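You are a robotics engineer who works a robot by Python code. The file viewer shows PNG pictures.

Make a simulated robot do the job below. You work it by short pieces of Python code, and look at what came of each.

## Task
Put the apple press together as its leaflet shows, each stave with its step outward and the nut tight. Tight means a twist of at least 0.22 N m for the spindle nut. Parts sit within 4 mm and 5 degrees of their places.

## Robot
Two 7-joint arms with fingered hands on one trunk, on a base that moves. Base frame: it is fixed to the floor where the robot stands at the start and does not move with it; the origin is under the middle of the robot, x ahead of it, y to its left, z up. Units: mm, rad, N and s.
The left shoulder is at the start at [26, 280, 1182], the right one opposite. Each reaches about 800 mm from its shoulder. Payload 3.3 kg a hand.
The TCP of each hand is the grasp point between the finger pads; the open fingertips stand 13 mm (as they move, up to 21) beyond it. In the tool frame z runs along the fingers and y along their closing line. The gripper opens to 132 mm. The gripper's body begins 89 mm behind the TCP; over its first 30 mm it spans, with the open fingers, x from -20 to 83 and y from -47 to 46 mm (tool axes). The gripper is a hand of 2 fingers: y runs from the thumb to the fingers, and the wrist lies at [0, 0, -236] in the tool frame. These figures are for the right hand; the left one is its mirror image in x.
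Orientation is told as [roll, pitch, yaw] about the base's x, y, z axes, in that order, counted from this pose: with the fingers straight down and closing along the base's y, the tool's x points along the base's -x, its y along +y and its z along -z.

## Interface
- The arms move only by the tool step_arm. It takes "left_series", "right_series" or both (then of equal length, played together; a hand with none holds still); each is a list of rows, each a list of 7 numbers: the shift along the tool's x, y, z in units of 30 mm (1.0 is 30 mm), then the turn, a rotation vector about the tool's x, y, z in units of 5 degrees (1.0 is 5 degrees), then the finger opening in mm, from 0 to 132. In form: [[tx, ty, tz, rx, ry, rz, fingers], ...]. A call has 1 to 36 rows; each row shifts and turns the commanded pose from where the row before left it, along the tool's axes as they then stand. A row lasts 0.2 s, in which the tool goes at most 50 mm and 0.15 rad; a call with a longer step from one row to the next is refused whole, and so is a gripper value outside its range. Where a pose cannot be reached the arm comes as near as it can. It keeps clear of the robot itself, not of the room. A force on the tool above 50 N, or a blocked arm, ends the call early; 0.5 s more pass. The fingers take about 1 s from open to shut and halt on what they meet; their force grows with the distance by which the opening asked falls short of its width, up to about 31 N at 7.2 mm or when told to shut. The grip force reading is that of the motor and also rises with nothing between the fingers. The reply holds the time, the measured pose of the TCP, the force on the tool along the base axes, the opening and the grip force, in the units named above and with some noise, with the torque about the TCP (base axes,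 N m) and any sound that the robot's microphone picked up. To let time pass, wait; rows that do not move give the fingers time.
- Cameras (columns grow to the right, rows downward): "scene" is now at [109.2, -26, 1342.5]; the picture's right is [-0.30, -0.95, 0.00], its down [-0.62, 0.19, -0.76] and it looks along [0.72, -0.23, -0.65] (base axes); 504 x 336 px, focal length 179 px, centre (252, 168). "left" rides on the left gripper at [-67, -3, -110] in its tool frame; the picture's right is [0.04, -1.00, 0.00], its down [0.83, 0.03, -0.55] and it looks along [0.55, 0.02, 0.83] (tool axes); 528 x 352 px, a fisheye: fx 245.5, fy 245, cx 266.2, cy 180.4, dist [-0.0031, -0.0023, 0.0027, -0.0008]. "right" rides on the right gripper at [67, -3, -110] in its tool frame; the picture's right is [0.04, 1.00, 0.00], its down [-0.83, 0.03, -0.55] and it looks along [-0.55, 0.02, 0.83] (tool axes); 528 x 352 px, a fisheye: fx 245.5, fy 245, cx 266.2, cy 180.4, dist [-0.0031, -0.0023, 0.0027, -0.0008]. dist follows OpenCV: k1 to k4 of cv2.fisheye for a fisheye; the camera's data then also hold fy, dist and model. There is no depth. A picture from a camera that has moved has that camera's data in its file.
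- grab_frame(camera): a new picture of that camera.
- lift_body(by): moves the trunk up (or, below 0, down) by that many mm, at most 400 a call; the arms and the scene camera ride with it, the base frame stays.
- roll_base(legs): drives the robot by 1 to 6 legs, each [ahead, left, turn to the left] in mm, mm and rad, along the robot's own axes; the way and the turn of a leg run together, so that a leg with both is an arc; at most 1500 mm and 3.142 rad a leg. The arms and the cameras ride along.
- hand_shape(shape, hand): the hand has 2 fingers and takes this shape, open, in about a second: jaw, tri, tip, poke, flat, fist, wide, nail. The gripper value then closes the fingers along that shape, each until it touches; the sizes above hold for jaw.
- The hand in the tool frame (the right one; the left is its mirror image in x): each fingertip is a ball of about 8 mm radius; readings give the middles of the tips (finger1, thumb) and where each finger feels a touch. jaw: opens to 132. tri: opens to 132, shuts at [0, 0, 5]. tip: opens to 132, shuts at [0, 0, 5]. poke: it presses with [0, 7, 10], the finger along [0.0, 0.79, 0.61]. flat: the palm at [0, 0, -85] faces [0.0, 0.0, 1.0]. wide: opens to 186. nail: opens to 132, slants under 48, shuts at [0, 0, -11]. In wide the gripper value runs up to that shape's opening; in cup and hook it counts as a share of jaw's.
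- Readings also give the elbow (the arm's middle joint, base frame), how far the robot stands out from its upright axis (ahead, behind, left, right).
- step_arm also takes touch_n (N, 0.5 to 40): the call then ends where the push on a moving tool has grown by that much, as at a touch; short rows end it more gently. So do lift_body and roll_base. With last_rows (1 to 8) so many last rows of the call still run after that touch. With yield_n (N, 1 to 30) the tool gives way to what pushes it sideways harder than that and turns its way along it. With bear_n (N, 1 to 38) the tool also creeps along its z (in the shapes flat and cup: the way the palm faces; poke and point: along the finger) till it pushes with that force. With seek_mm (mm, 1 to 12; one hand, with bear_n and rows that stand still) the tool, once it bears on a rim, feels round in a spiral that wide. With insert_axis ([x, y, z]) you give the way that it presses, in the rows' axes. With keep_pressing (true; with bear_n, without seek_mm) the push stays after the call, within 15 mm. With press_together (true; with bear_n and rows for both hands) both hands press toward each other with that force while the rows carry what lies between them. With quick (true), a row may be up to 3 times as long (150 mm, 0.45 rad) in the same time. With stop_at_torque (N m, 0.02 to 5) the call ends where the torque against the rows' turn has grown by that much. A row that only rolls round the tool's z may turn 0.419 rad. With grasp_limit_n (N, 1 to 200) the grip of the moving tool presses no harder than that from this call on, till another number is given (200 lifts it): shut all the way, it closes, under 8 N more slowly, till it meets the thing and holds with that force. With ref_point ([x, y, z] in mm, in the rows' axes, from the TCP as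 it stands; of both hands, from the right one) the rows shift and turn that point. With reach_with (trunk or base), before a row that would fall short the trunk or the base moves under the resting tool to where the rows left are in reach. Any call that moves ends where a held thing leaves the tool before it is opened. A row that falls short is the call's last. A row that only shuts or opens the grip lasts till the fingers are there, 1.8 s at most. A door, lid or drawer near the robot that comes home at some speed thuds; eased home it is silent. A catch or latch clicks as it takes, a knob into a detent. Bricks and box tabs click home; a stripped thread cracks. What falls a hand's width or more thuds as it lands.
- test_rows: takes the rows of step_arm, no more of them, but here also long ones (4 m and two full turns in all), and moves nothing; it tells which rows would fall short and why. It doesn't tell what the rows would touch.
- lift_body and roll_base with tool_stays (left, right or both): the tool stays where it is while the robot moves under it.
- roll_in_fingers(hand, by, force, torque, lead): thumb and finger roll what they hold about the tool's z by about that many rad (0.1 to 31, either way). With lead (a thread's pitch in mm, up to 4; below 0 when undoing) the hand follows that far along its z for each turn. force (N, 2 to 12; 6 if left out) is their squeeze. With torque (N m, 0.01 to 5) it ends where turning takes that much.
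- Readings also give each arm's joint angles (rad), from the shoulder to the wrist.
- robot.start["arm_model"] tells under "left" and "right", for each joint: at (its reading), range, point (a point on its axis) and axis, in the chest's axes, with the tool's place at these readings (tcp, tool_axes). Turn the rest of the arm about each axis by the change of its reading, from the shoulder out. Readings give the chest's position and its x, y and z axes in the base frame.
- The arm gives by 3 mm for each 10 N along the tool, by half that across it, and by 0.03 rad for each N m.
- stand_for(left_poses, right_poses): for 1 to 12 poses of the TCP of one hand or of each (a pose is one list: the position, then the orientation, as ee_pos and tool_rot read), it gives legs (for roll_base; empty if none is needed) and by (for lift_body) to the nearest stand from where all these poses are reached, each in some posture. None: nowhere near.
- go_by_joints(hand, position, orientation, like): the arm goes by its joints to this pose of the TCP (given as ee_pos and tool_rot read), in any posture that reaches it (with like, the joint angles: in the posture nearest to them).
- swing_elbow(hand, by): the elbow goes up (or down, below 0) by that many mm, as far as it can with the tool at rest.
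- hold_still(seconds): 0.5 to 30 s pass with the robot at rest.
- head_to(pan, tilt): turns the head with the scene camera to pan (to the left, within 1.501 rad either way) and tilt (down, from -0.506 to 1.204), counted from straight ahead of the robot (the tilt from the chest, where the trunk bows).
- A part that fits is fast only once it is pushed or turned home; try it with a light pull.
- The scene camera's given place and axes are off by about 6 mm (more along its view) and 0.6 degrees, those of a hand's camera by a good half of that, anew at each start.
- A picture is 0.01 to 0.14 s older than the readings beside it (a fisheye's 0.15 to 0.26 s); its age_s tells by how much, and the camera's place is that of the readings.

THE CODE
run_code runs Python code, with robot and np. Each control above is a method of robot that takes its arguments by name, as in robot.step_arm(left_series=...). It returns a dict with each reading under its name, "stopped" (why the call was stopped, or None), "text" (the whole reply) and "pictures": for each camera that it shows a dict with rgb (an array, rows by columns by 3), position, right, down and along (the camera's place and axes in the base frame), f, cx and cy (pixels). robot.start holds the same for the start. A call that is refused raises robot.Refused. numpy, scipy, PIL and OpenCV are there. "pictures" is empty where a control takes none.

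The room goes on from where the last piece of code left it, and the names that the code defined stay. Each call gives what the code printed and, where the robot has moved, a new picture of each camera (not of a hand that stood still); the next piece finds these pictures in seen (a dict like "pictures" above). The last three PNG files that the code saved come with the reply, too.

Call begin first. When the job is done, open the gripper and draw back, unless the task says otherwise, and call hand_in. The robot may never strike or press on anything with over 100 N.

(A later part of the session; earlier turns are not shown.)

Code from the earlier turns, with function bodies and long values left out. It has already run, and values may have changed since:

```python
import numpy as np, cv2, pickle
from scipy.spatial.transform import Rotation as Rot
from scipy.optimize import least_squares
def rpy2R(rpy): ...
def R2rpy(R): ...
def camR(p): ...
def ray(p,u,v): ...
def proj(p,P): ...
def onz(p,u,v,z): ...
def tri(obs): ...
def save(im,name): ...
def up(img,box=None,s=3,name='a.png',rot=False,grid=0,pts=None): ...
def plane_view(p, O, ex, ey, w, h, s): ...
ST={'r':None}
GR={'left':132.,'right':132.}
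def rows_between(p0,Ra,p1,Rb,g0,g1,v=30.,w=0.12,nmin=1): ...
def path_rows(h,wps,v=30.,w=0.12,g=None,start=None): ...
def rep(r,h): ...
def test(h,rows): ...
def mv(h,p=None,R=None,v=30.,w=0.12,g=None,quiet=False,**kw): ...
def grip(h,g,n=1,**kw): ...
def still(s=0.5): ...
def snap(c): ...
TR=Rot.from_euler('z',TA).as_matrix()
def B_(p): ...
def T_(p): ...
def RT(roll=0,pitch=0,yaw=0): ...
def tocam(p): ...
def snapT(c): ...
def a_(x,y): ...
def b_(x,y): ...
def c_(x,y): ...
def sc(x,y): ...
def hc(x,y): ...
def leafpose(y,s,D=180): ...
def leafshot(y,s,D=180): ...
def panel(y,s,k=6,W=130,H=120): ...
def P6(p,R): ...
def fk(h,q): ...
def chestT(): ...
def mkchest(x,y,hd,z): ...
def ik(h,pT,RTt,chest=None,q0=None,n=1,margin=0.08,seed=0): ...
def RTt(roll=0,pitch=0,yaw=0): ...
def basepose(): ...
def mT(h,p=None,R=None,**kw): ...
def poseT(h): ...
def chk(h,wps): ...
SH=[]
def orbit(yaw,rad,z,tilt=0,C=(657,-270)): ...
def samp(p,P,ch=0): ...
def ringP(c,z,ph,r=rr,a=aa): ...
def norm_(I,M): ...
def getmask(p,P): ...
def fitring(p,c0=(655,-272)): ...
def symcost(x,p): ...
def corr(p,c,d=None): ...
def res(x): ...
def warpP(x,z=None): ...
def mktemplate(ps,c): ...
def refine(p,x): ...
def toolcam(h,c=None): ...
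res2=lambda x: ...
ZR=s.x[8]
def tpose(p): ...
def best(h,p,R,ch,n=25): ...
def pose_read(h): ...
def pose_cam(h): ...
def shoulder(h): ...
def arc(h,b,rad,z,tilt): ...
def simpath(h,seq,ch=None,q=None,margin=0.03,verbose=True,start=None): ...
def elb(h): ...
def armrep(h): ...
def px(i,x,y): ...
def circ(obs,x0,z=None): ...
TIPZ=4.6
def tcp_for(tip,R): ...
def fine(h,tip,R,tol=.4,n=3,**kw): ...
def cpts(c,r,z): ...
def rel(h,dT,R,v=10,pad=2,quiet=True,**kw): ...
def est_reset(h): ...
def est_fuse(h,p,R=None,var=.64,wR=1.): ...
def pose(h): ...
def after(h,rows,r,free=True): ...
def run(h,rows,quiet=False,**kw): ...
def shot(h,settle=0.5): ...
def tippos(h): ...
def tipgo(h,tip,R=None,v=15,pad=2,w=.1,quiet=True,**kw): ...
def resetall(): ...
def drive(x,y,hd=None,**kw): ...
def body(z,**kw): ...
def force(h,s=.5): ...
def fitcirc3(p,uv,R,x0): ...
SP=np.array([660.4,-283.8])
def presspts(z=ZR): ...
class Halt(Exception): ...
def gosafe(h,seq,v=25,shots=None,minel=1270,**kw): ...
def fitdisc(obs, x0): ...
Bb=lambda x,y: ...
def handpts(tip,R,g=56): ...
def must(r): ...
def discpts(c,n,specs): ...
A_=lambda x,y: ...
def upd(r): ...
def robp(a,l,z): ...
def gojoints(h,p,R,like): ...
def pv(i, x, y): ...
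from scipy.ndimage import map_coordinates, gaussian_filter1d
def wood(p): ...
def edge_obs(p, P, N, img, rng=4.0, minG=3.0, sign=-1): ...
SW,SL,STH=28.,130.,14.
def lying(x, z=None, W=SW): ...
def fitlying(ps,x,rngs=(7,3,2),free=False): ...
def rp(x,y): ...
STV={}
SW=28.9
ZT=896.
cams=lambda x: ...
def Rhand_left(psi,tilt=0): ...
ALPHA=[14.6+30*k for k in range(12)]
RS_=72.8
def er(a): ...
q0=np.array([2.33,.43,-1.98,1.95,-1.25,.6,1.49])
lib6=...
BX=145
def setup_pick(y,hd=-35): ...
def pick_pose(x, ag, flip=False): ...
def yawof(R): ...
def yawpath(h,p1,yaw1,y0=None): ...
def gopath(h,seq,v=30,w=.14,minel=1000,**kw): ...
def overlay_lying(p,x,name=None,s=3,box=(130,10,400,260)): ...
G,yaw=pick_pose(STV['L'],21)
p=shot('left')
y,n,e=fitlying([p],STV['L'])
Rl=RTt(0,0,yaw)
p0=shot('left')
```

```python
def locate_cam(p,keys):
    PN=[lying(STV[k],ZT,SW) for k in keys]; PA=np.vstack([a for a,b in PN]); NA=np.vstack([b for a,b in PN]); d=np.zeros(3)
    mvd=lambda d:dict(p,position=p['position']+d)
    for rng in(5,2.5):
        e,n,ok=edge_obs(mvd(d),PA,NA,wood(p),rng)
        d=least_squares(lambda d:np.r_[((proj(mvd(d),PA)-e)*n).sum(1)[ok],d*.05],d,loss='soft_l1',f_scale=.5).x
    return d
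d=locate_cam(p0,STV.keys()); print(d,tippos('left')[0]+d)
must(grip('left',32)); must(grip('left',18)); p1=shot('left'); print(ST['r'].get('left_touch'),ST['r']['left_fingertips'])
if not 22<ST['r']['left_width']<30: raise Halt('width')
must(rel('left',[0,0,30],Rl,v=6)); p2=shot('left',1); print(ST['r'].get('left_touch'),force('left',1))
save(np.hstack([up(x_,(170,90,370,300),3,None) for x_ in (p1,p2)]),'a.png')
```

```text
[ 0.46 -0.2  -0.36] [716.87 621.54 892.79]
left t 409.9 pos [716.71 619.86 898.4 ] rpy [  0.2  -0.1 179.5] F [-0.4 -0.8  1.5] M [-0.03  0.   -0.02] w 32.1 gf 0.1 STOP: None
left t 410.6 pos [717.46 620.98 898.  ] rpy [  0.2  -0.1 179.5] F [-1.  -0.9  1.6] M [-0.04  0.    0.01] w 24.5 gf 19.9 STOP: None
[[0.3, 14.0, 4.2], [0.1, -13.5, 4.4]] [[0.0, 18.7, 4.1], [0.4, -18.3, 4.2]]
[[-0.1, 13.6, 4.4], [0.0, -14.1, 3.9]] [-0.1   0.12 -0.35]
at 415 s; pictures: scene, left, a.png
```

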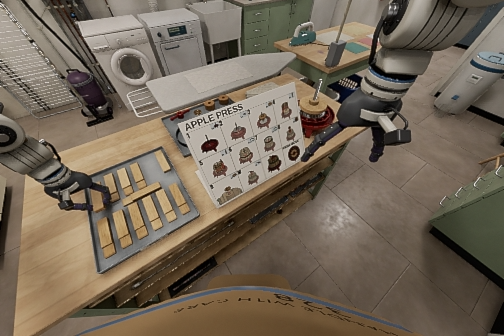

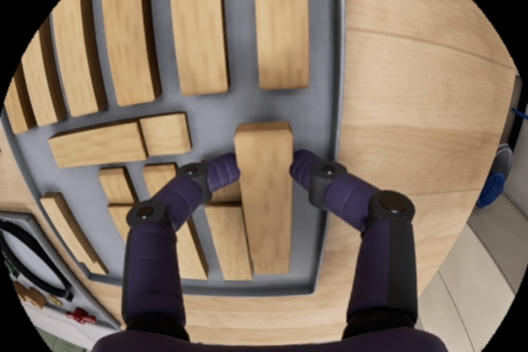

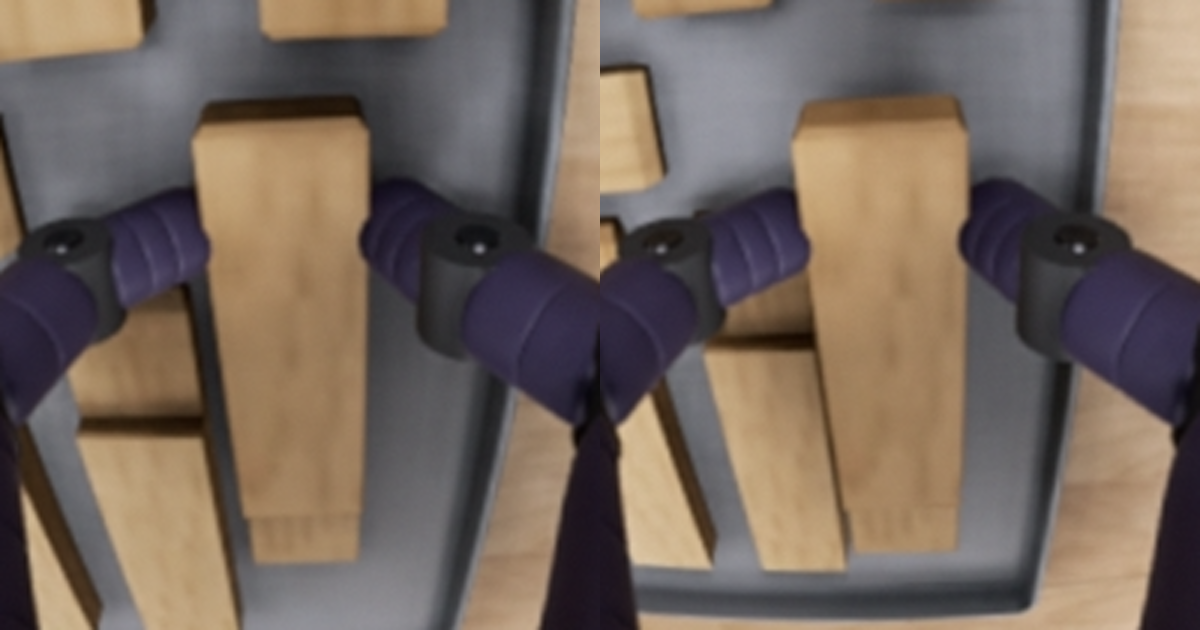

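```python
HP=np.array([565,540,1130.]); PSI=-60
def lefthand_for(ag):
    return HP-[0,0,SL-ag],Rhand_left(PSI)
gopath('left',[(np.r_[G[:2]-[40,20],1020],Rl)])
must(drive(BX,540,0,tool_stays='left')); armrep('left'); print(tippos('left')[0],poseT('right')[0])
Gh,Rh=lefthand_for(21)
seq=yawpath('left',[600,570,1030],180+PSI)+[(tcp_for(Gh,Rh),Rh)]
gopath('left',seq); armrep('left')
p3=shot('left'); up(p3,(130,60,400,340),4,'a.png',grid=20)
```

```text
base [143.4 536.2 -10.2] STOP None
   q [ 1.75 -0.11 -2.25  0.7  -1.22  0.64  1.04] elbow [ 486.  706. 1354.] chest z 1320.3
[ 674.9   597.35 1015.2 ] [ 453.8   278.99 1170.  ]
   q [ 0.89  0.75 -2.07  1.81  0.91  0.01 -0.69] elbow [ 413.  956. 1165.] chest z 1319.3
at 427 s; pictures: scene, right, left, a.png
```

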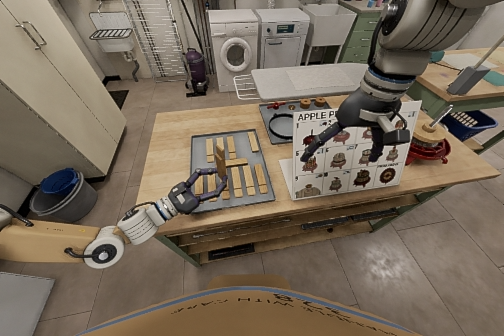

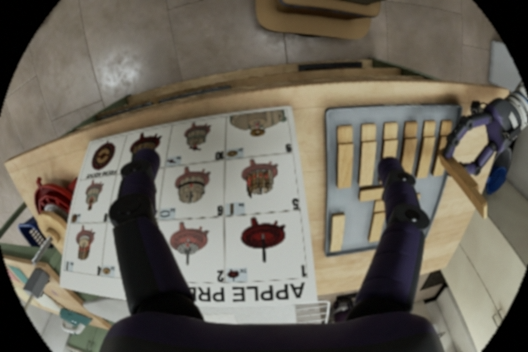

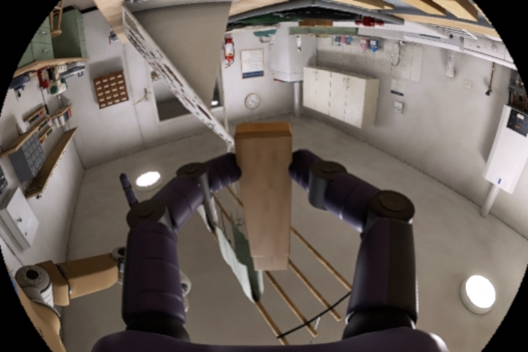

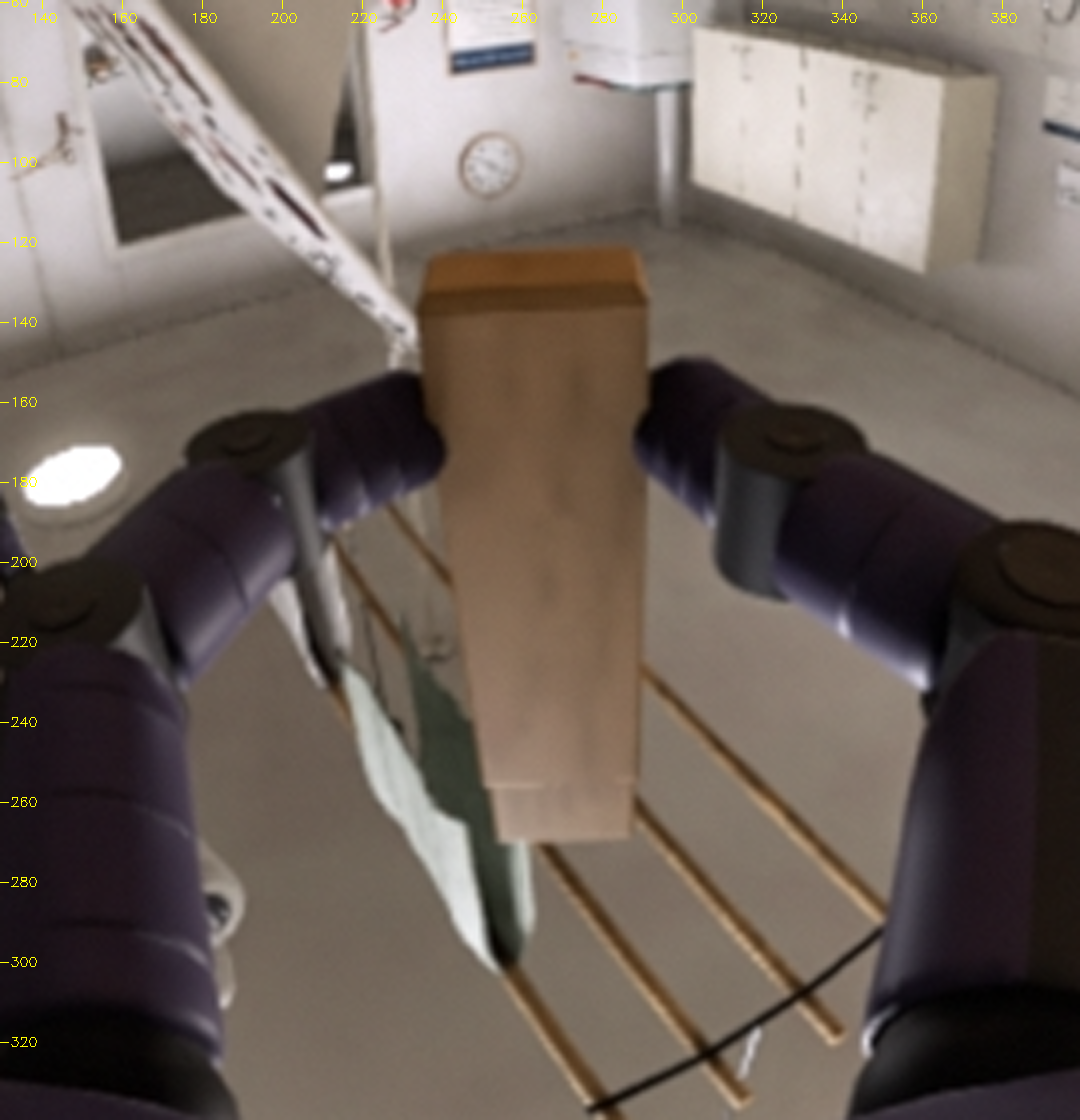

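```python
lib7=r'''
# stave frame: columns (t,n,a): t across, n outward (step side), a thick end -> thin end; origin thick end, flat face, middle
DIM=dict(L=130.,LS=100.,T=14.,T2=8.,W=28.4,C=2.)
def stave_edges(D=DIM):
    W=D['W']/2;T=D['T'];T2=D['T2'];L=D['L'];LS=D['LS'];C=D['C'];E=[]
    X=np.array([1.,0,0]);Y=np.array([0,1.,0]);Z=np.array([0,0,1.])
    for s in(-1,1):
        E.append(([s*W,0,6],[s*W,0,L-5],s*X,-Y,22)); E.append(([s*W,T,6],[s*W,T,LS-4],s*X,Y,17)); E.append(([s*W,T2,LS+4],[s*W,T2,L-6],s*X,Y,5))
        E.append(([s*W,2.5,C],[s*W,T-2.5,C],s*X,s*X-Z,5)); E.append(([s*(W-C),3,0],[s*(W-C),T-3,0],s*X-Z,-Z,5))
        E.append(([s*W,1.5,L],[s*W,T2-3,L],s*X,Z,3))
    E.append(([-W+4,0,L],[W-4,0,L],-Y,Z,7)); E.append(([-W+4,T2,L-3],[W-4,T2,L-3],Y,Y+.6*Z,7)); E.append(([-W+4,T2-2,L],[W-4,T2-2,L],Y+.6*Z,Z,7))
    E.append(([-W+4,T,C],[W-4,T,C],Y,Y-Z,7)); E.append(([-W+4,T-C,0],[W-4,T-C,0],Y-Z,-Z,7))
    E.append(([-W+4,0,C],[W-4,0,C],-Y,-Y-Z,7)); E.append(([-W+4,C,0],[W-4,C,0],-Y-Z,-Z,7))
    return E
def silhouette(p,O,Rs,D=DIM):
    c=Rs.T@(p['position']-O); P=[];N=[]
    for a,b,n1,n2,k in stave_edges(D):
        a=np.array(a,float);b=np.array(b,float); d=(b-a)/np.linalg.norm(b-a)
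        for u in np.linspace(0,1,k):
            q=a+(b-a)*u; v=c-q
            if (v@n1>0)!=(v@n2>0):
                m=np.cross(d,v);m/=np.linalg.norm(m)
                if m@(n1/np.linalg.norm(n1)+n2/np.linalg.norm(n2))<0:m=-m
                P.append(q);N.append(m)
    return np.array(P),np.array(N)
def edge_rgb(p,P,N,rng,minG=2.5):
    uv=proj(p,P); n=proj(p,P+N*.5)-uv; n=n/np.maximum(np.linalg.norm(n,axis=1,keepdims=True),1e-6)
    s=np.arange(-rng,rng+.01,.25); q=uv[:,None]+s[None,:,None]*n[:,None]; rgb=p['rgb'].astype(float)
    sam=lambda w:np.stack([map_coordinates(rgb[...,j],[w[...,1],w[...,0]],order=1,mode='nearest') for j in range(3)],-1)
    I=sam(q); G=np.linalg.norm(gaussian_filter1d(I,2.,axis=1,order=1,mode='nearest')*4,axis=2)
    G=G*np.exp(-.5*(s/(1.3*rng))**2)
    k=G.argmax(1); ok=(k>0)&(k<len(s)-1)&(G.max(1)>minG)&(uv[:,1]>5)&(uv[:,1]<322)&(uv[:,0]>20)&(uv[:,0]<510)
    kk=np.clip(k,1,len(s)-2); i=np.arange(len(k)); a,b,c=G[i,kk-1],G[i,kk],G[i,kk+1]
    d=s[kk]+.25*np.clip(.5*(a-c)/(a-2*b+c-1e-9),-1,1)
    ci=sam(uv+(d[:,None]-2.5)*n); co=sam(uv+(d[:,None]+3)*n)
    ok&=(ci[:,0]>ci[:,2]*1.15+3)&(ci[:,1]>ci[:,2]*1.0)
    ok&=~((co[:,2]>co[:,1]+2)&(co[:,1]<70)&(co[:,2]>co[:,0]*.85))
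    return uv+d[:,None]*n,n,ok
def fitstave(ps,O,Rs,piv,sig=(3,3,3,.1,.1,.1),rngs=(8,5,3,2),free=(),D=None,shift=.8):
    # piv: point of the stave (its own axes) about which the prior holds; later pictures may be shifted against the first
    D=dict(DIM if D is None else D); piv=np.array(piv,float); C0_=O+Rs@piv; sig=np.array(sig,float); x=np.zeros(6+3*(len(ps)-1))
    def mk(x):
        R=Rs@Rot.from_rotvec(x[3:6]).as_matrix(); return C0_+Rs@x[:3]-R@piv,R
    off=lambda x,i: 0 if i==0 else x[3+3*i:6+3*i]
    for rng in rngs:
        o,R=mk(x); OB=[]
        for i,p in enumerate(ps):
            P,N=silhouette(p,o,R,D); e,n,ok=edge_rgb(p,o+off(x,i)+P@R.T,N@R.T,rng); OB.append((P[ok],e[ok],n[ok]))
        def f(x):
            o,R=mk(x)
            return np.r_[np.concatenate([((proj(p,o+off(x,i)+P@R.T)-e)*n).sum(1)/.7 for i,(p,(P,e,n)) in enumerate(zip(ps,OB))]),x[:6]/sig,x[6:]/shift]
        s=least_squares(f,x,loss='soft_l1',f_scale=1.,x_scale=np.r_[1,1,1,.01,.01,.01,np.ones(len(x)-6)]); x=s.x
    o,R=mk(x); ne=[len(a[0]) for a in OB]
    return o,R,dict(n=ne,med=float(np.median(np.abs(s.fun[:sum(ne)]))*.7),x=x,OB=OB)
def show_stave(p,O,Rs,info=None,i=0,s=5,box=None,gain=1.):
    P,N=silhouette(p,O,Rs); off=0 if (info is None or i==0) else info['x'][3+3*i:6+3*i]; uv=proj(p,O+off+P@Rs.T)
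    if box is None:
        box=(max(0,int(uv[:,0].min())-25),max(0,int(uv[:,1].min())-15),min(528,int(uv[:,0].max())+25),min(352,int(uv[:,1].max())+15))
    return up(np.clip(p['rgb']*gain,0,255),box,s,None,pts=uv)
def hcat(ims,name):
    H=max(i.shape[0] for i in ims); save(np.hstack([np.pad(i,((0,H-i.shape[0]),(0,4),(0,0))) for i in ims]),name)
'''
open('lib7.py','w').write(lib7); exec(lib7)
must(drive(BX,540,0,tool_stays='left')); print(basepose(),tippos('left')[0])
must(tipgo('left',Gh,Rh)); p3=shot('left')
def stave_in_left(ag,dn=3.3):
    tp,R=tippos('left'); a=R[:,0]; n=-R[:,2]; Rs=np.array([np.cross(n,a),n,a]).T; piv=np.array([0,14-dn,ag]); return tp-Rs@piv,Rs,piv
O,Rs,piv=stave_in_left(22.5)
O1,Rs1,info=fitstave([p3],O,Rs,piv,sig=(1,1,2,.12,.03,.03)); print(info['n'],info['med'],info['x']*[1,1,1,57,57,57])
top=O1+Rs1@[0,4,SL]; print(top)
must(grip('right',34,grasp_limit_n=20))
Rr=RTt(0,0,90+PSI)
gopath('right',[(robp(380,-120,1200),RTt(0,0,15)),(tcp_for(top+[0,0,45],Rr),Rr)]); armrep('right')
q1=shot('right'); p4=shot('left',0)
hcat([show_stave(p4,O1,Rs1),show_stave(q1,O1,Rs1,s=8)],'a.png')
```

```text
base [146.6 542.9  -0.1] STOP None
(np.float64(146.57165967869375), np.float64(542.9180864357285), np.float64(-0.05222540816989105)) [ 563.93  541.06 1020.68]
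[65] 0.3654144543591878 [-0.72 -1.16  2.07  3.56  0.43 -0.87]
[ 573.42  527.71 1129.86]
right t 433.7 pos [ 495.55  342.5  1168.3 ] rpy [ 0.   0.1 -0.2] F [-0.5  0.4 -0.4] M [ 0.01 -0.03 -0.02] w 31.6 gf 0.0 STOP: None
Traceback (most recent call last):
  File "code82", line 74, in <module>
    gopath('right',[(robp(380,-120,1200),RTt(0,0,15)),(tcp_for(top+[0,0,45],Rr),Rr)]); armrep('right')
    ~~~~~~^^^^^^^^^^^^^^^^^^^^^^^^^^^^^^^^^^^^^^^^^^^^^^^^^^^^^^^^^^^^^^^^^^^^^^^^^^^
Halt: NOT REACHABLE right hand would fall short: row 2 (row 2: the arm would meet the robot's body; short by 32.0 mm and 0.07 rad; no clear posture reaches the last pose from here; it does with the base 100.0 mm ahead and 0.0 to the left; it does with the tool turned by [0.244, 0.07, 0.0] rad about the base axes; with reach_with the robot looks for a place from which the rows are in reach)
at 434 s; pictures: scene, right, left
```

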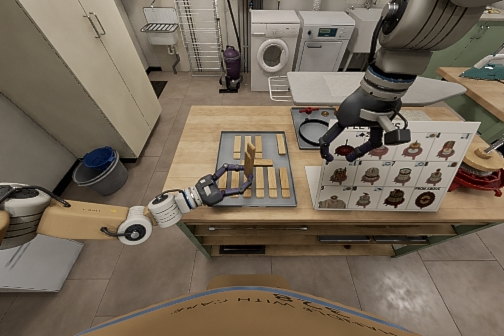

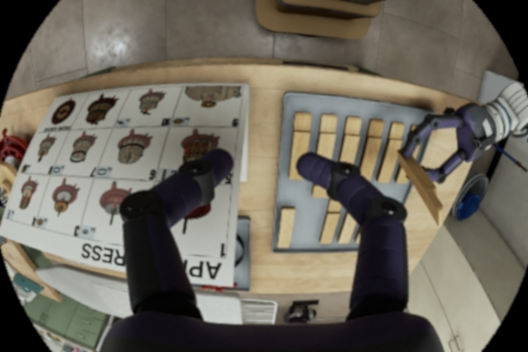

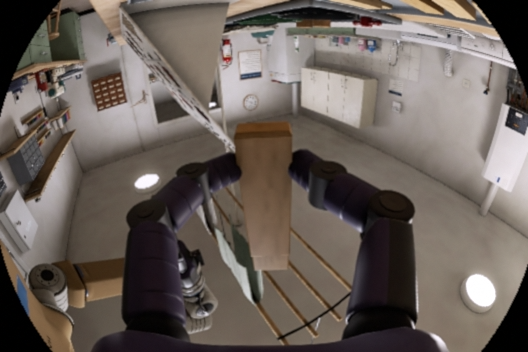

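```python
must(drive(BX,625,0,tool_stays='left')); must(tipgo('left',Gh,Rh)); p3=shot('left'); armrep('left')
O,Rs,piv=stave_in_left(22.5)
O1,Rs1,info=fitstave([p3],O,Rs,piv,sig=(1,1,2,.12,.03,.03)); print(info['n'],info['med'],info['x']*[1,1,1,57,57,57])
top=O1+Rs1@[0,4,SL]; print(top)
gopath('right',[(tcp_for(top+[0,0,40],Rr),Rr)]); armrep('right')
q1=shot('right'); p4=shot('left',0)
hcat([show_stave(p4,O1,Rs1),show_stave(q1,O1,Rs1,s=8)],'a.png')
```

```text
base [141.  625.3  -0.1] STOP None
   q [ 0.91  0.34 -1.96  1.53  0.71 -0.05 -0.6 ] elbow [ 382.  974. 1139.] chest z 1318.7
[65] 0.2843885033313007 [-0.73 -1.34  2.03  3.4   0.6  -0.67]
[ 572.94  529.01 1129.97]
   q [ 2.25 -0.07 -2.13  1.28 -1.21  0.81  0.77] elbow [ 402.  384. 1492.] chest z 1319.5
at 440 s; pictures: scene, right, left, a.png
```

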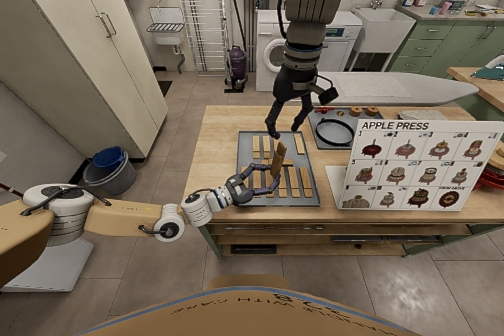

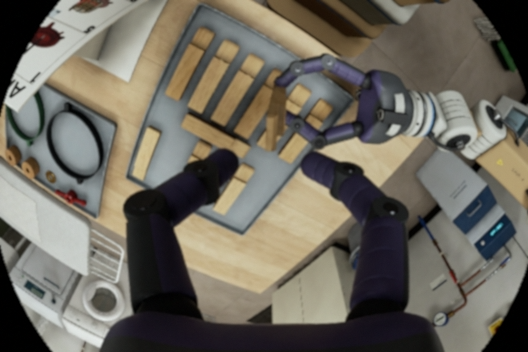

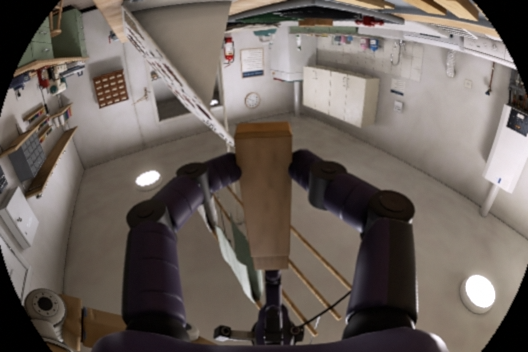

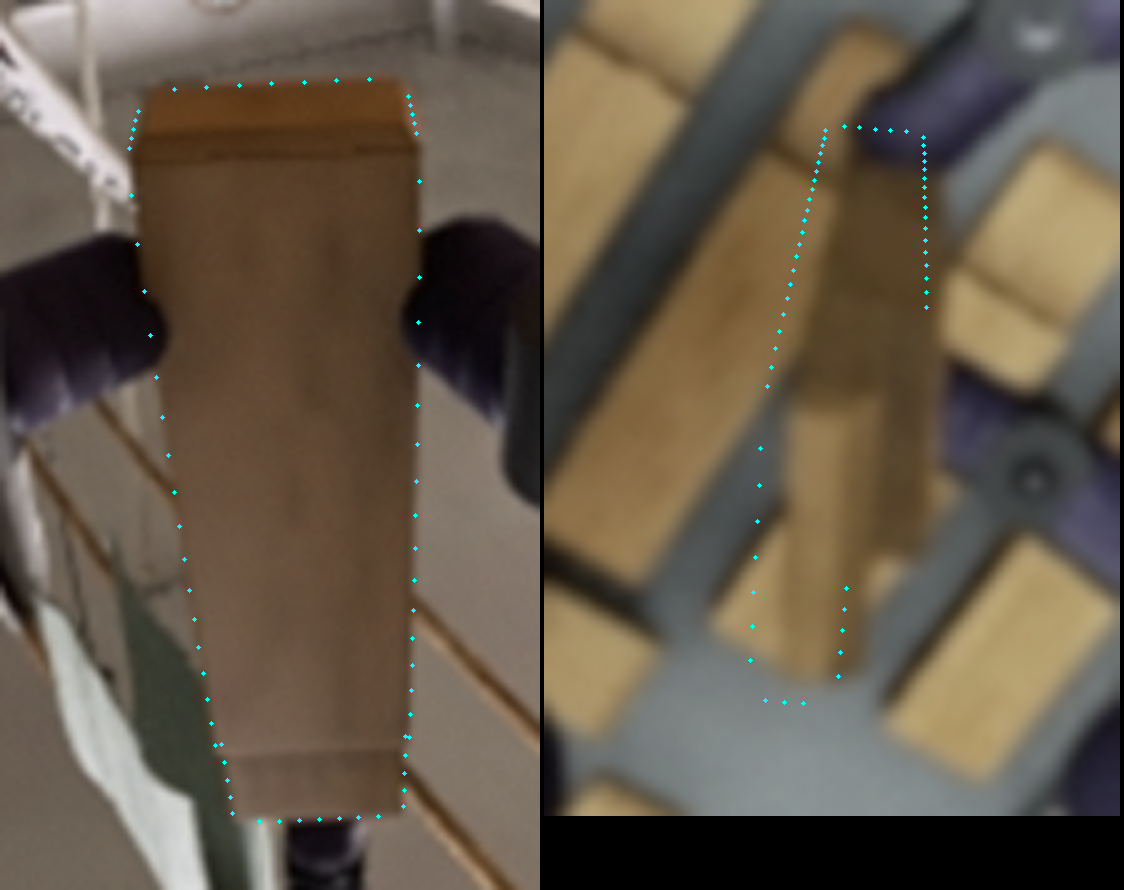

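```python
P,N=silhouette(q1,O1,Rs1); uv=proj(q1,O1+P@Rs1.T); b0=(int(uv[:,0].min())-25,int(uv[:,1].min())-15)
pt=lambda x,y:(b0[0]+(x-544)/8-.5,b0[1]+y/8-.5)
for z in(1126,1130):
    c=np.array([onz(q1,*pt(*w),z) for w in((786,412),(880,400),(786,682),(862,680))]); print(z,(c-O1)@Rs1,c.mean(0))
top2=np.array([onz(q1,*pt(*w),1128) for w in((786,412),(880,400),(786,682),(862,680))]).mean(0)
must(tipgo('right',top2-[0,0,11],Rr,v=8,touch_n=3)); q2=shot('right'); p5=shot('left',0)
must(grip('right',12)); q3=shot('right')
must(grip('right',0)); q4=shot('right'); p6=shot('left',0); print(ST['r'].get('right_touch'),ST['r']['right_fingertips'],force('right'),force('left'))
hcat([up(x_,(210,100,330,220),4,None) for x_ in(q2,q3,q4)],'a.png'); hcat([up(x_,(210,200,330,330),5,None) for x_ in(p5,p6)],'b.png')
```

```text
1126 [[-12.29   1.78 125.98]
 [-13.85   9.82 125.49]
 [ 14.07   3.16 126.26]
 [ 13.48  10.16 125.84]] [ 572.    531.31 1126.  ]
1130 [[-13.68   1.95 129.96]
 [-15.21   9.8  129.48]
 [ 12.03   3.3  130.23]
 [ 11.46  10.12 129.83]] [ 570.64  530.36 1130.  ]
right t 444.8 pos [ 570.11  530.46 1120.4 ] rpy [ 0.2 -0.2 30. ] F [0.2 0.3 1. ] M [0.03 0.01 0.01] w 12.2 gf 0.0 STOP: None
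right t 446.9 pos [ 571.11  530.19 1120.  ] rpy [ 0.3 -0.2 30. ] F [-0.2  0.4 -0.2] M [0.   0.   0.01] w 5.8 gf 20.5 STOP: None
[[0.1, 5.4, 5.2], [-0.1, -3.4, 2.9]] [[-0.2, 10.2, 3.3], [0.1, -8.1, 4.2]] [-0.47  0.81  0.07] [ 0.82 -0.76  2.16]
at 448 s; pictures: scene, right, a.png, b.png
```

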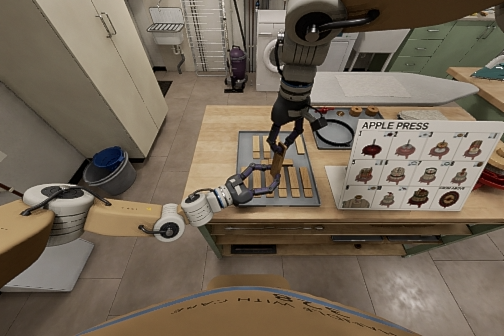

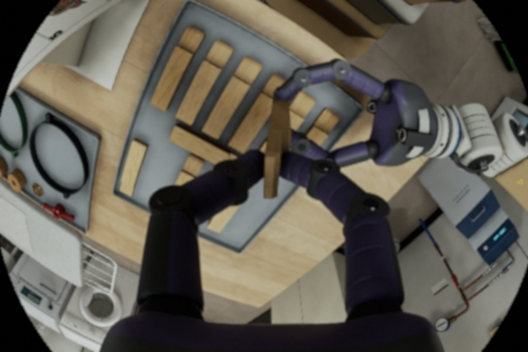

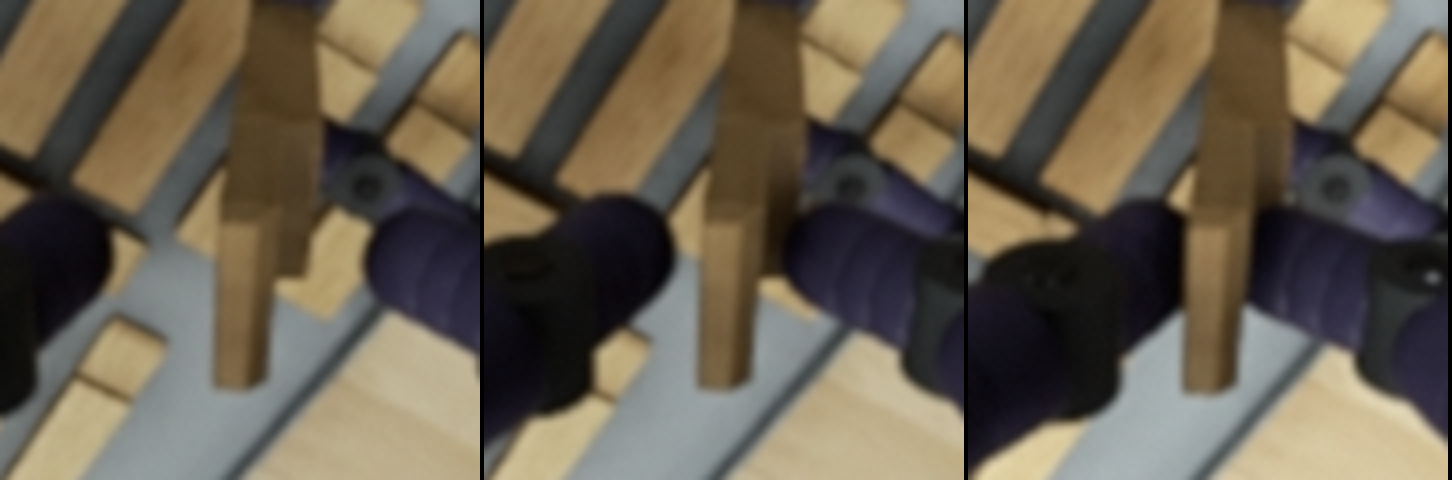

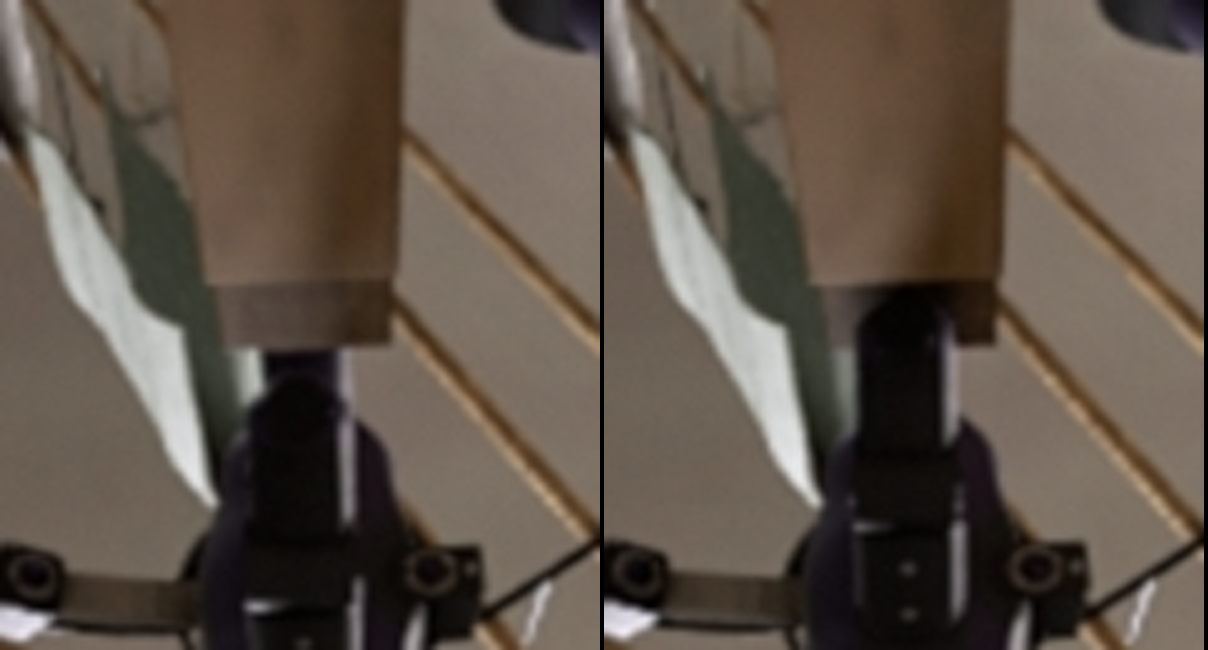

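```python
must(grip('left',34)); must(grip('left',60))
must(rel('left',-Rh[:,2]*35+[0,0,60],Rh,v=12))
p7=shot('left',1); q5=shot('right',0); print(ST['r'].get('right_touch'),ST['r']['right_fingertips'],force('right'))
def stave_in_right(dtop=11):
    tp,R=tippos('right'); a=-R[:,2]; n=R[:,1]; Rs=np.array([np.cross(n,a),n,a]).T; piv=np.array([0,DIM['T2']/2,DIM['L']-dtop]); return tp+n*.7-Rs@piv,Rs,piv
O,Rs,piv=stave_in_right()
O2,Rs2,info=fitstave([q5,p7],O,Rs,piv,sig=(2,1,3,.08,.08,.08)); print(info['n'],info['med'],info['x']*[1,1,1,57,57,57,1,1,1])
hcat([show_stave(q5,O2,Rs2,info,0,7),show_stave(p7,O2,Rs2,info,1,5)],'a.png')
```

```text
left t 449.6 pos [ 561.8  545.3 1020.6] rpy [ 120.7   89.7 -119.5] F [0.1 0.1 0.4] M [0.02 0.01 0.  ] w 34.1 gf 0.0 STOP: None
left t 450.4 pos [ 561.8  545.3 1020.8] rpy [ 123.7   89.7 -116.5] F [-0.5  0.2 -0.2] M [ 0.01 -0.02  0.02] w 59.5 gf 0.1 STOP: None
[[-0.1, 4.7, 4.4], [-0.1, -3.3, 4.2]] [[-0.2, 10.2, 3.3], [0.1, -8.1, 4.2]] [ 0.39  0.11 -0.09]
[61, 52] 0.1955393320927913 [ 2.15  0.34  0.09  1.62  0.69 -0.68  0.16 -2.86  1.43]
at 454 s; pictures: scene, left, a.png
```

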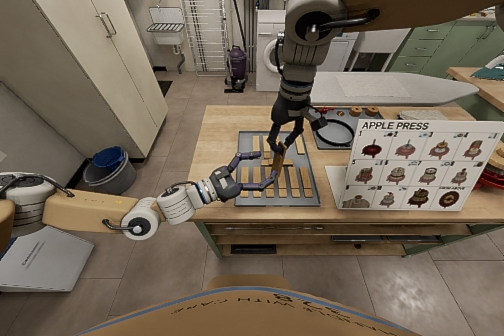

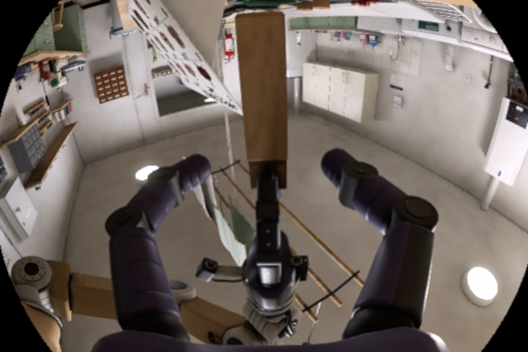

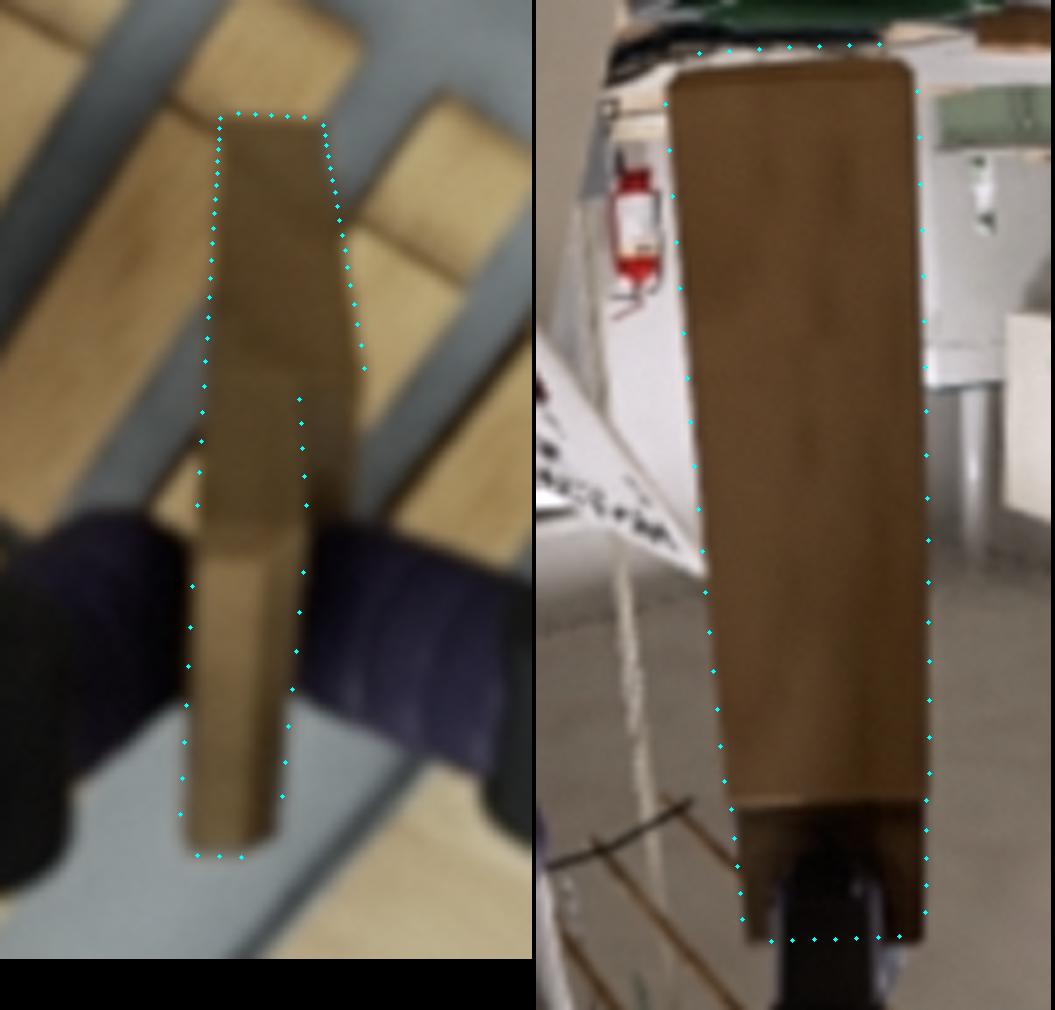

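```python
for W in(27.5,28):
  for L in(126,127,128,129,130):
    D=dict(DIM,W=W,L=L,LS=L-30)
    tp,R=tippos('right'); piv=np.array([0,4,L-11.]); O=tp+R[:,1]*.7-Rs@piv
    O2,Rs2,info=fitstave([q5,p7],O,Rs,piv,sig=(2,1,3,.08,.08,.08),D=D)
    r_=[np.sqrt(np.mean(np.minimum((((proj(p,O2+(0 if i==0 else info['x'][6:9])+P@Rs2.T)-e)*n).sum(1))**2,2))).round(2) for i,(p,(P,e,n)) in enumerate(zip((q5,p7),info['OB']))]
    print(W,L,info['n'],r_,info['x']*[1,1,1,57,57,57,1,1,1],(O2+Rs2@[0,7,0]-tp))
```

```text
27.5 126 [61, 52] [np.float64(0.29), np.float64(0.42)] [ 1.72  0.35  0.53  1.68  0.86 -0.43 -0.93  0.49 -1.24] [  -3.58    6.95 -114.29]
27.5 127 [61, 51] [np.float64(0.27), np.float64(0.28)] [ 1.84  0.36  0.4   1.7   0.82 -0.42 -1.08  0.43 -1.38] [  -3.45    7.1  -115.43]
27.5 128 [61, 51] [np.float64(0.25), np.float64(0.23)] [ 1.88  0.36  0.48  1.71  0.8  -0.43 -1.05  0.26 -0.5 ] [  -3.41    7.18 -116.34]
27.5 129 [61, 51] [np.float64(0.24), np.float64(0.19)] [ 1.81  0.34  0.79  1.72  0.77 -0.46 -0.86  0.03  0.09] [  -3.45    7.21 -117.03]
27.5 130 [61, 51] [np.float64(0.27), np.float64(0.19)] [ 1.75  0.31  1.06  1.72  0.74 -0.52 -0.67 -0.26  0.71] [  -3.46    7.22 -117.76]
28 126 [61, 52] [np.float64(0.27), np.float64(0.48)] [ 1.93  0.36  0.05  1.67  0.88 -0.47 -0.35 -1.   -0.95] [  -3.41    7.03 -114.77]
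28 127 [61, 52] [np.float64(0.26), np.float64(0.43)] [ 2.01  0.37  0.01  1.68  0.83 -0.48 -0.48 -1.04 -0.77] [  -3.29    7.15 -115.82]
28 128 [61, 52] [np.float64(0.26), np.float64(0.32)] [ 1.98  0.35  0.17  1.66  0.78 -0.59 -0.59 -0.91 -0.32] [  -3.22    7.17 -116.66]
28 129 [61, 51] [np.float64(0.26), np.float64(0.29)] [ 1.92  0.34  0.44  1.69  0.73 -0.5  -0.35 -1.3   0.29] [  -3.23    7.26 -117.38]
28 130 [61, 51] [np.float64(0.27), np.float64(0.23)] [ 1.97  0.34  0.54  1.7   0.71 -0.51 -0.27 -1.54  1.13] [  -3.2     7.33 -118.29]
at 454 s; pictures: none, as the robot has not moved
```

```python
DIM.update(L=128.,LS=98.,W=27.7); SL=128.
O,Rs,piv=stave_in_right()
O2,Rs2,info=fitstave([q5,p7],O,Rs,piv,sig=(2,1,3,.08,.08,.08))
def store_inhand(O,Rs):
    tp,R=tippos('right'); Rc=SH_last('right')['Rt']
    return dict(o=Rc.T@(O-tp),R=Rc.T@Rs)
def SH_last(h): return [p for p in SH if p['h']==h][-1]
IH=store_inhand(O2,Rs2); print(IH)
for zc in(1320,1370):
  for by in(-90,-150):
    ch=mkchest(BX,by,25,zc); res_=[]
    for k in(0,1,2,3,4,5,6,7,8,9,10,11):
        a=ALPHA[k]; P=np.r_[SP,0]+er(a)*70; yw=a-90
        seq=[([553,by+47,1200],RTt(0,0,55)),([570,-280,1200],RTt(0,0,(55+yw)/2)),(P+[0,0,1200],RTt(0,0,yw)),(P+[0,0,1050],RTt(0,0,yw))]
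        o=simpath('right',seq,ch,q=q0,margin=.06,verbose=False); res_.append(int(round(max(x[0] for x in o))))
    print(zc,by,res_)
```

```text
{'o': array([ -0.23,   0.5 , 116.68]), 'R': array([[-1.  , -0.01, -0.01],
       [-0.01,  1.  , -0.03],
       [ 0.01, -0.03, -1.  ]])}
1320 -90 [2, 0, 0, 0, 0, 0, 0, 8, 22, 20, 19, 72]
1320 -150 [0, 0, 0, 0, 0, 0, 0, 0, 0, 0, 4, 55]
1370 -90 [0, 0, 0, 0, 0, 0, 0, 0, 0, 0, 8, 64]
1370 -150 [0, 0, 0, 0, 0, 0, 0, 0, 0, 0, 0, 47]
at 454 s; pictures: none, as the robot has not moved
```

```python
def park_left(yaw_next=0):
    tp,R=tippos('left')
    gopath('left',[(tcp_for([490,690,1090],R),R),(robp(350,150,1130),RTt(0,0,180+PSI)),(robp(350,220,1130),RTt(0,0,(yaw_next+180+PSI)/2)),(robp(350,240,1130),RTt(0,0,yaw_next))])
def carry_right():
    gopath('right',[(robp(390,-130,1205),Rr)],v=25)
def elbow_ok(h):
    e=elb(h)
    if e[0]>560 and e[2]>1510: raise Halt('elbow near the towels %s'%e)
park_left(); armrep('left')
carry_right(); must(body(1360)); gopath('right',[(robp(390,-130,1205),Rr)]); armrep('right')
assert tippos('right')[0][2]>1190 and tippos('right')[0][0]<550 and tippos('left')[0][0]<530
must(drive(BX,-130,0)); must(drive(BX,-130,25)); armrep('right'); print(tippos('right')[0])
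robot.head_to(pan=-0.85,tilt=0.75)
q6=shot('right')
def stave_now(q,IH):
    tp=q['tcp']+TIPZ*q['Rt'][:,2]; return tp+q['Rt']@IH['o'],q['Rt']@IH['R']
hcat([show_stave(q6,*stave_now(q6,IH),s=7)],'a.png')
```

```text
q [ 2.37  0.51 -2.19  2.07 -1.09  0.51 -1.68] elbow [ 364. 1026. 1495.] chest z 1318.7
chest [ 149.25  623.94 1359.6 ] STOP None
   q [ 2.23  0.17 -1.95  1.64 -1.27  0.62  0.91] elbow [ 403.  319. 1532.] chest z 1360.9
base [ 149.7 -138.     0.2] STOP None
base [ 145.8 -124.3   25.1] STOP None
   q [ 2.23  0.17 -1.95  1.64 -1.27  0.62  0.91] elbow [ 508. -293. 1532.] chest z 1361.6
[ 550.85  -77.52 1200.1 ]
at 474 s; pictures: scene, right, left, a.png
```

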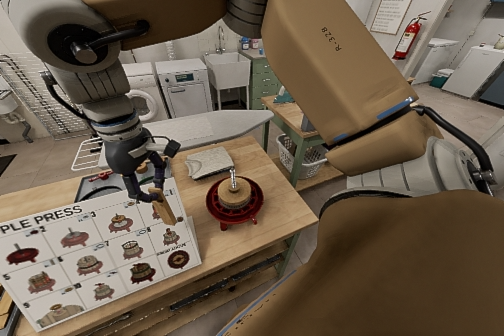

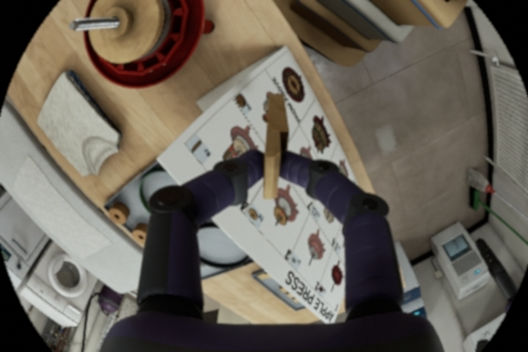

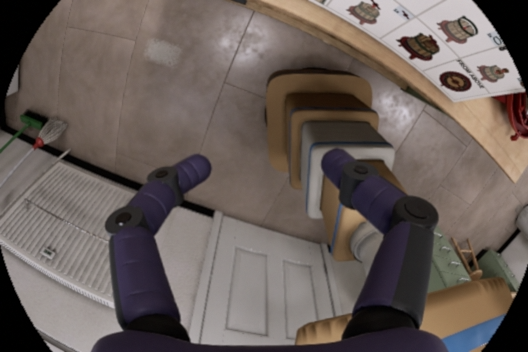

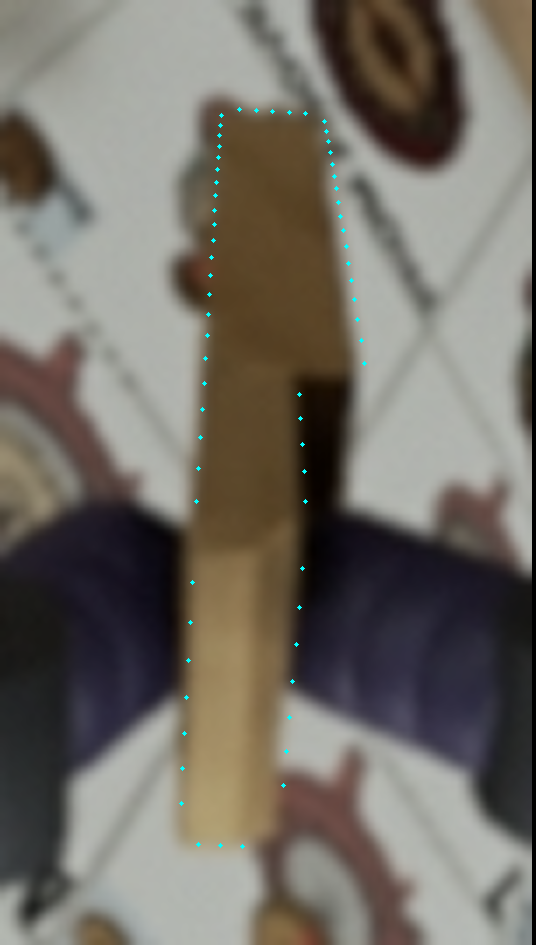

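```python
DIM['T']=13.6
def stave_target(k,z,IH,dr=0,dt=0):
    n=er(ALPHA[k]); a=np.array([0,0,1.]); t=np.cross(n,a); Rs=np.array([t,n,a]).T
    O=np.r_[SP,z]+n*(RS_+dr-DIM['T']/2)+t*dt; R=Rs@IH['R'].T; return O-R@IH['o'],R
def approach(k,IH,zb=1082):
    a=ALPHA[k]; yw=a-90
    if yw>240: yw-=360
    tip,R=stave_target(k,zb,IH); zt=tip[2]+TIPZ
    p0,R0_=poseT('right'); y0=yawof(R0_)
    # way round the spindle, outside it
    aa_=(a+180)%360-180
    if aa_<100: aa_+=360
    ways=[np.r_[560,-230,zt]]+[np.r_[SP,zt]+er(b)*80 for b in np.linspace(165,aa_,int(abs(aa_-165)/50)+2)[:-1]]
    if a<100: ways=[np.r_[560,-230,zt],np.r_[SP,zt]+er(120)*70]+([np.r_[SP,zt]+er(70)*70] if a<60 else [])
    seq=[(w,RTt(0,0,y0+(yw-y0)*(i+1)/(len(ways)+1))) for i,w in enumerate(ways)]+[(tcp_for(tip,R),R)]
    gopath('right',seq,v=25); elbow_ok('right')
k=0
approach(k,IH); armrep('right'); shot('right')
must(tipgo('right',*stave_target(k,1000,IH),v=15)); q7=shot('right')
def socketpts(k):
    n=er(ALPHA[k]);t=np.cross(n,[0,0,1.]); c=np.r_[SP,ZR]+n*RS_
    return np.array([c+n*a+t*b for a in(-7.5,7.5) for b in np.linspace(-15,15,5)])
def view_ins(q,k,IH,s=7):
    O,Rs=stave_now(q,IH); P,N=silhouette(q,O,Rs)
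    im=up(q,(200,30,350,150),s,None,pts=proj(q,O+P@Rs.T))
    for w in proj(q,np.vstack([socketpts(j%12) for j in(k-1,k,k+1)])): cv2.circle(im,(int((w[0]-200+.5)*s),int((w[1]-30+.5)*s)),2,(255,255,0),-1)
    return im
save(view_ins(q7,k,IH),'a.png')
```

```text
q [ 2.21  0.41 -2.43  1.11 -1.38  0.76  2.25] elbow [ 538. -367. 1511.] chest z 1361.3
at 482 s; pictures: scene, right, a.png
```

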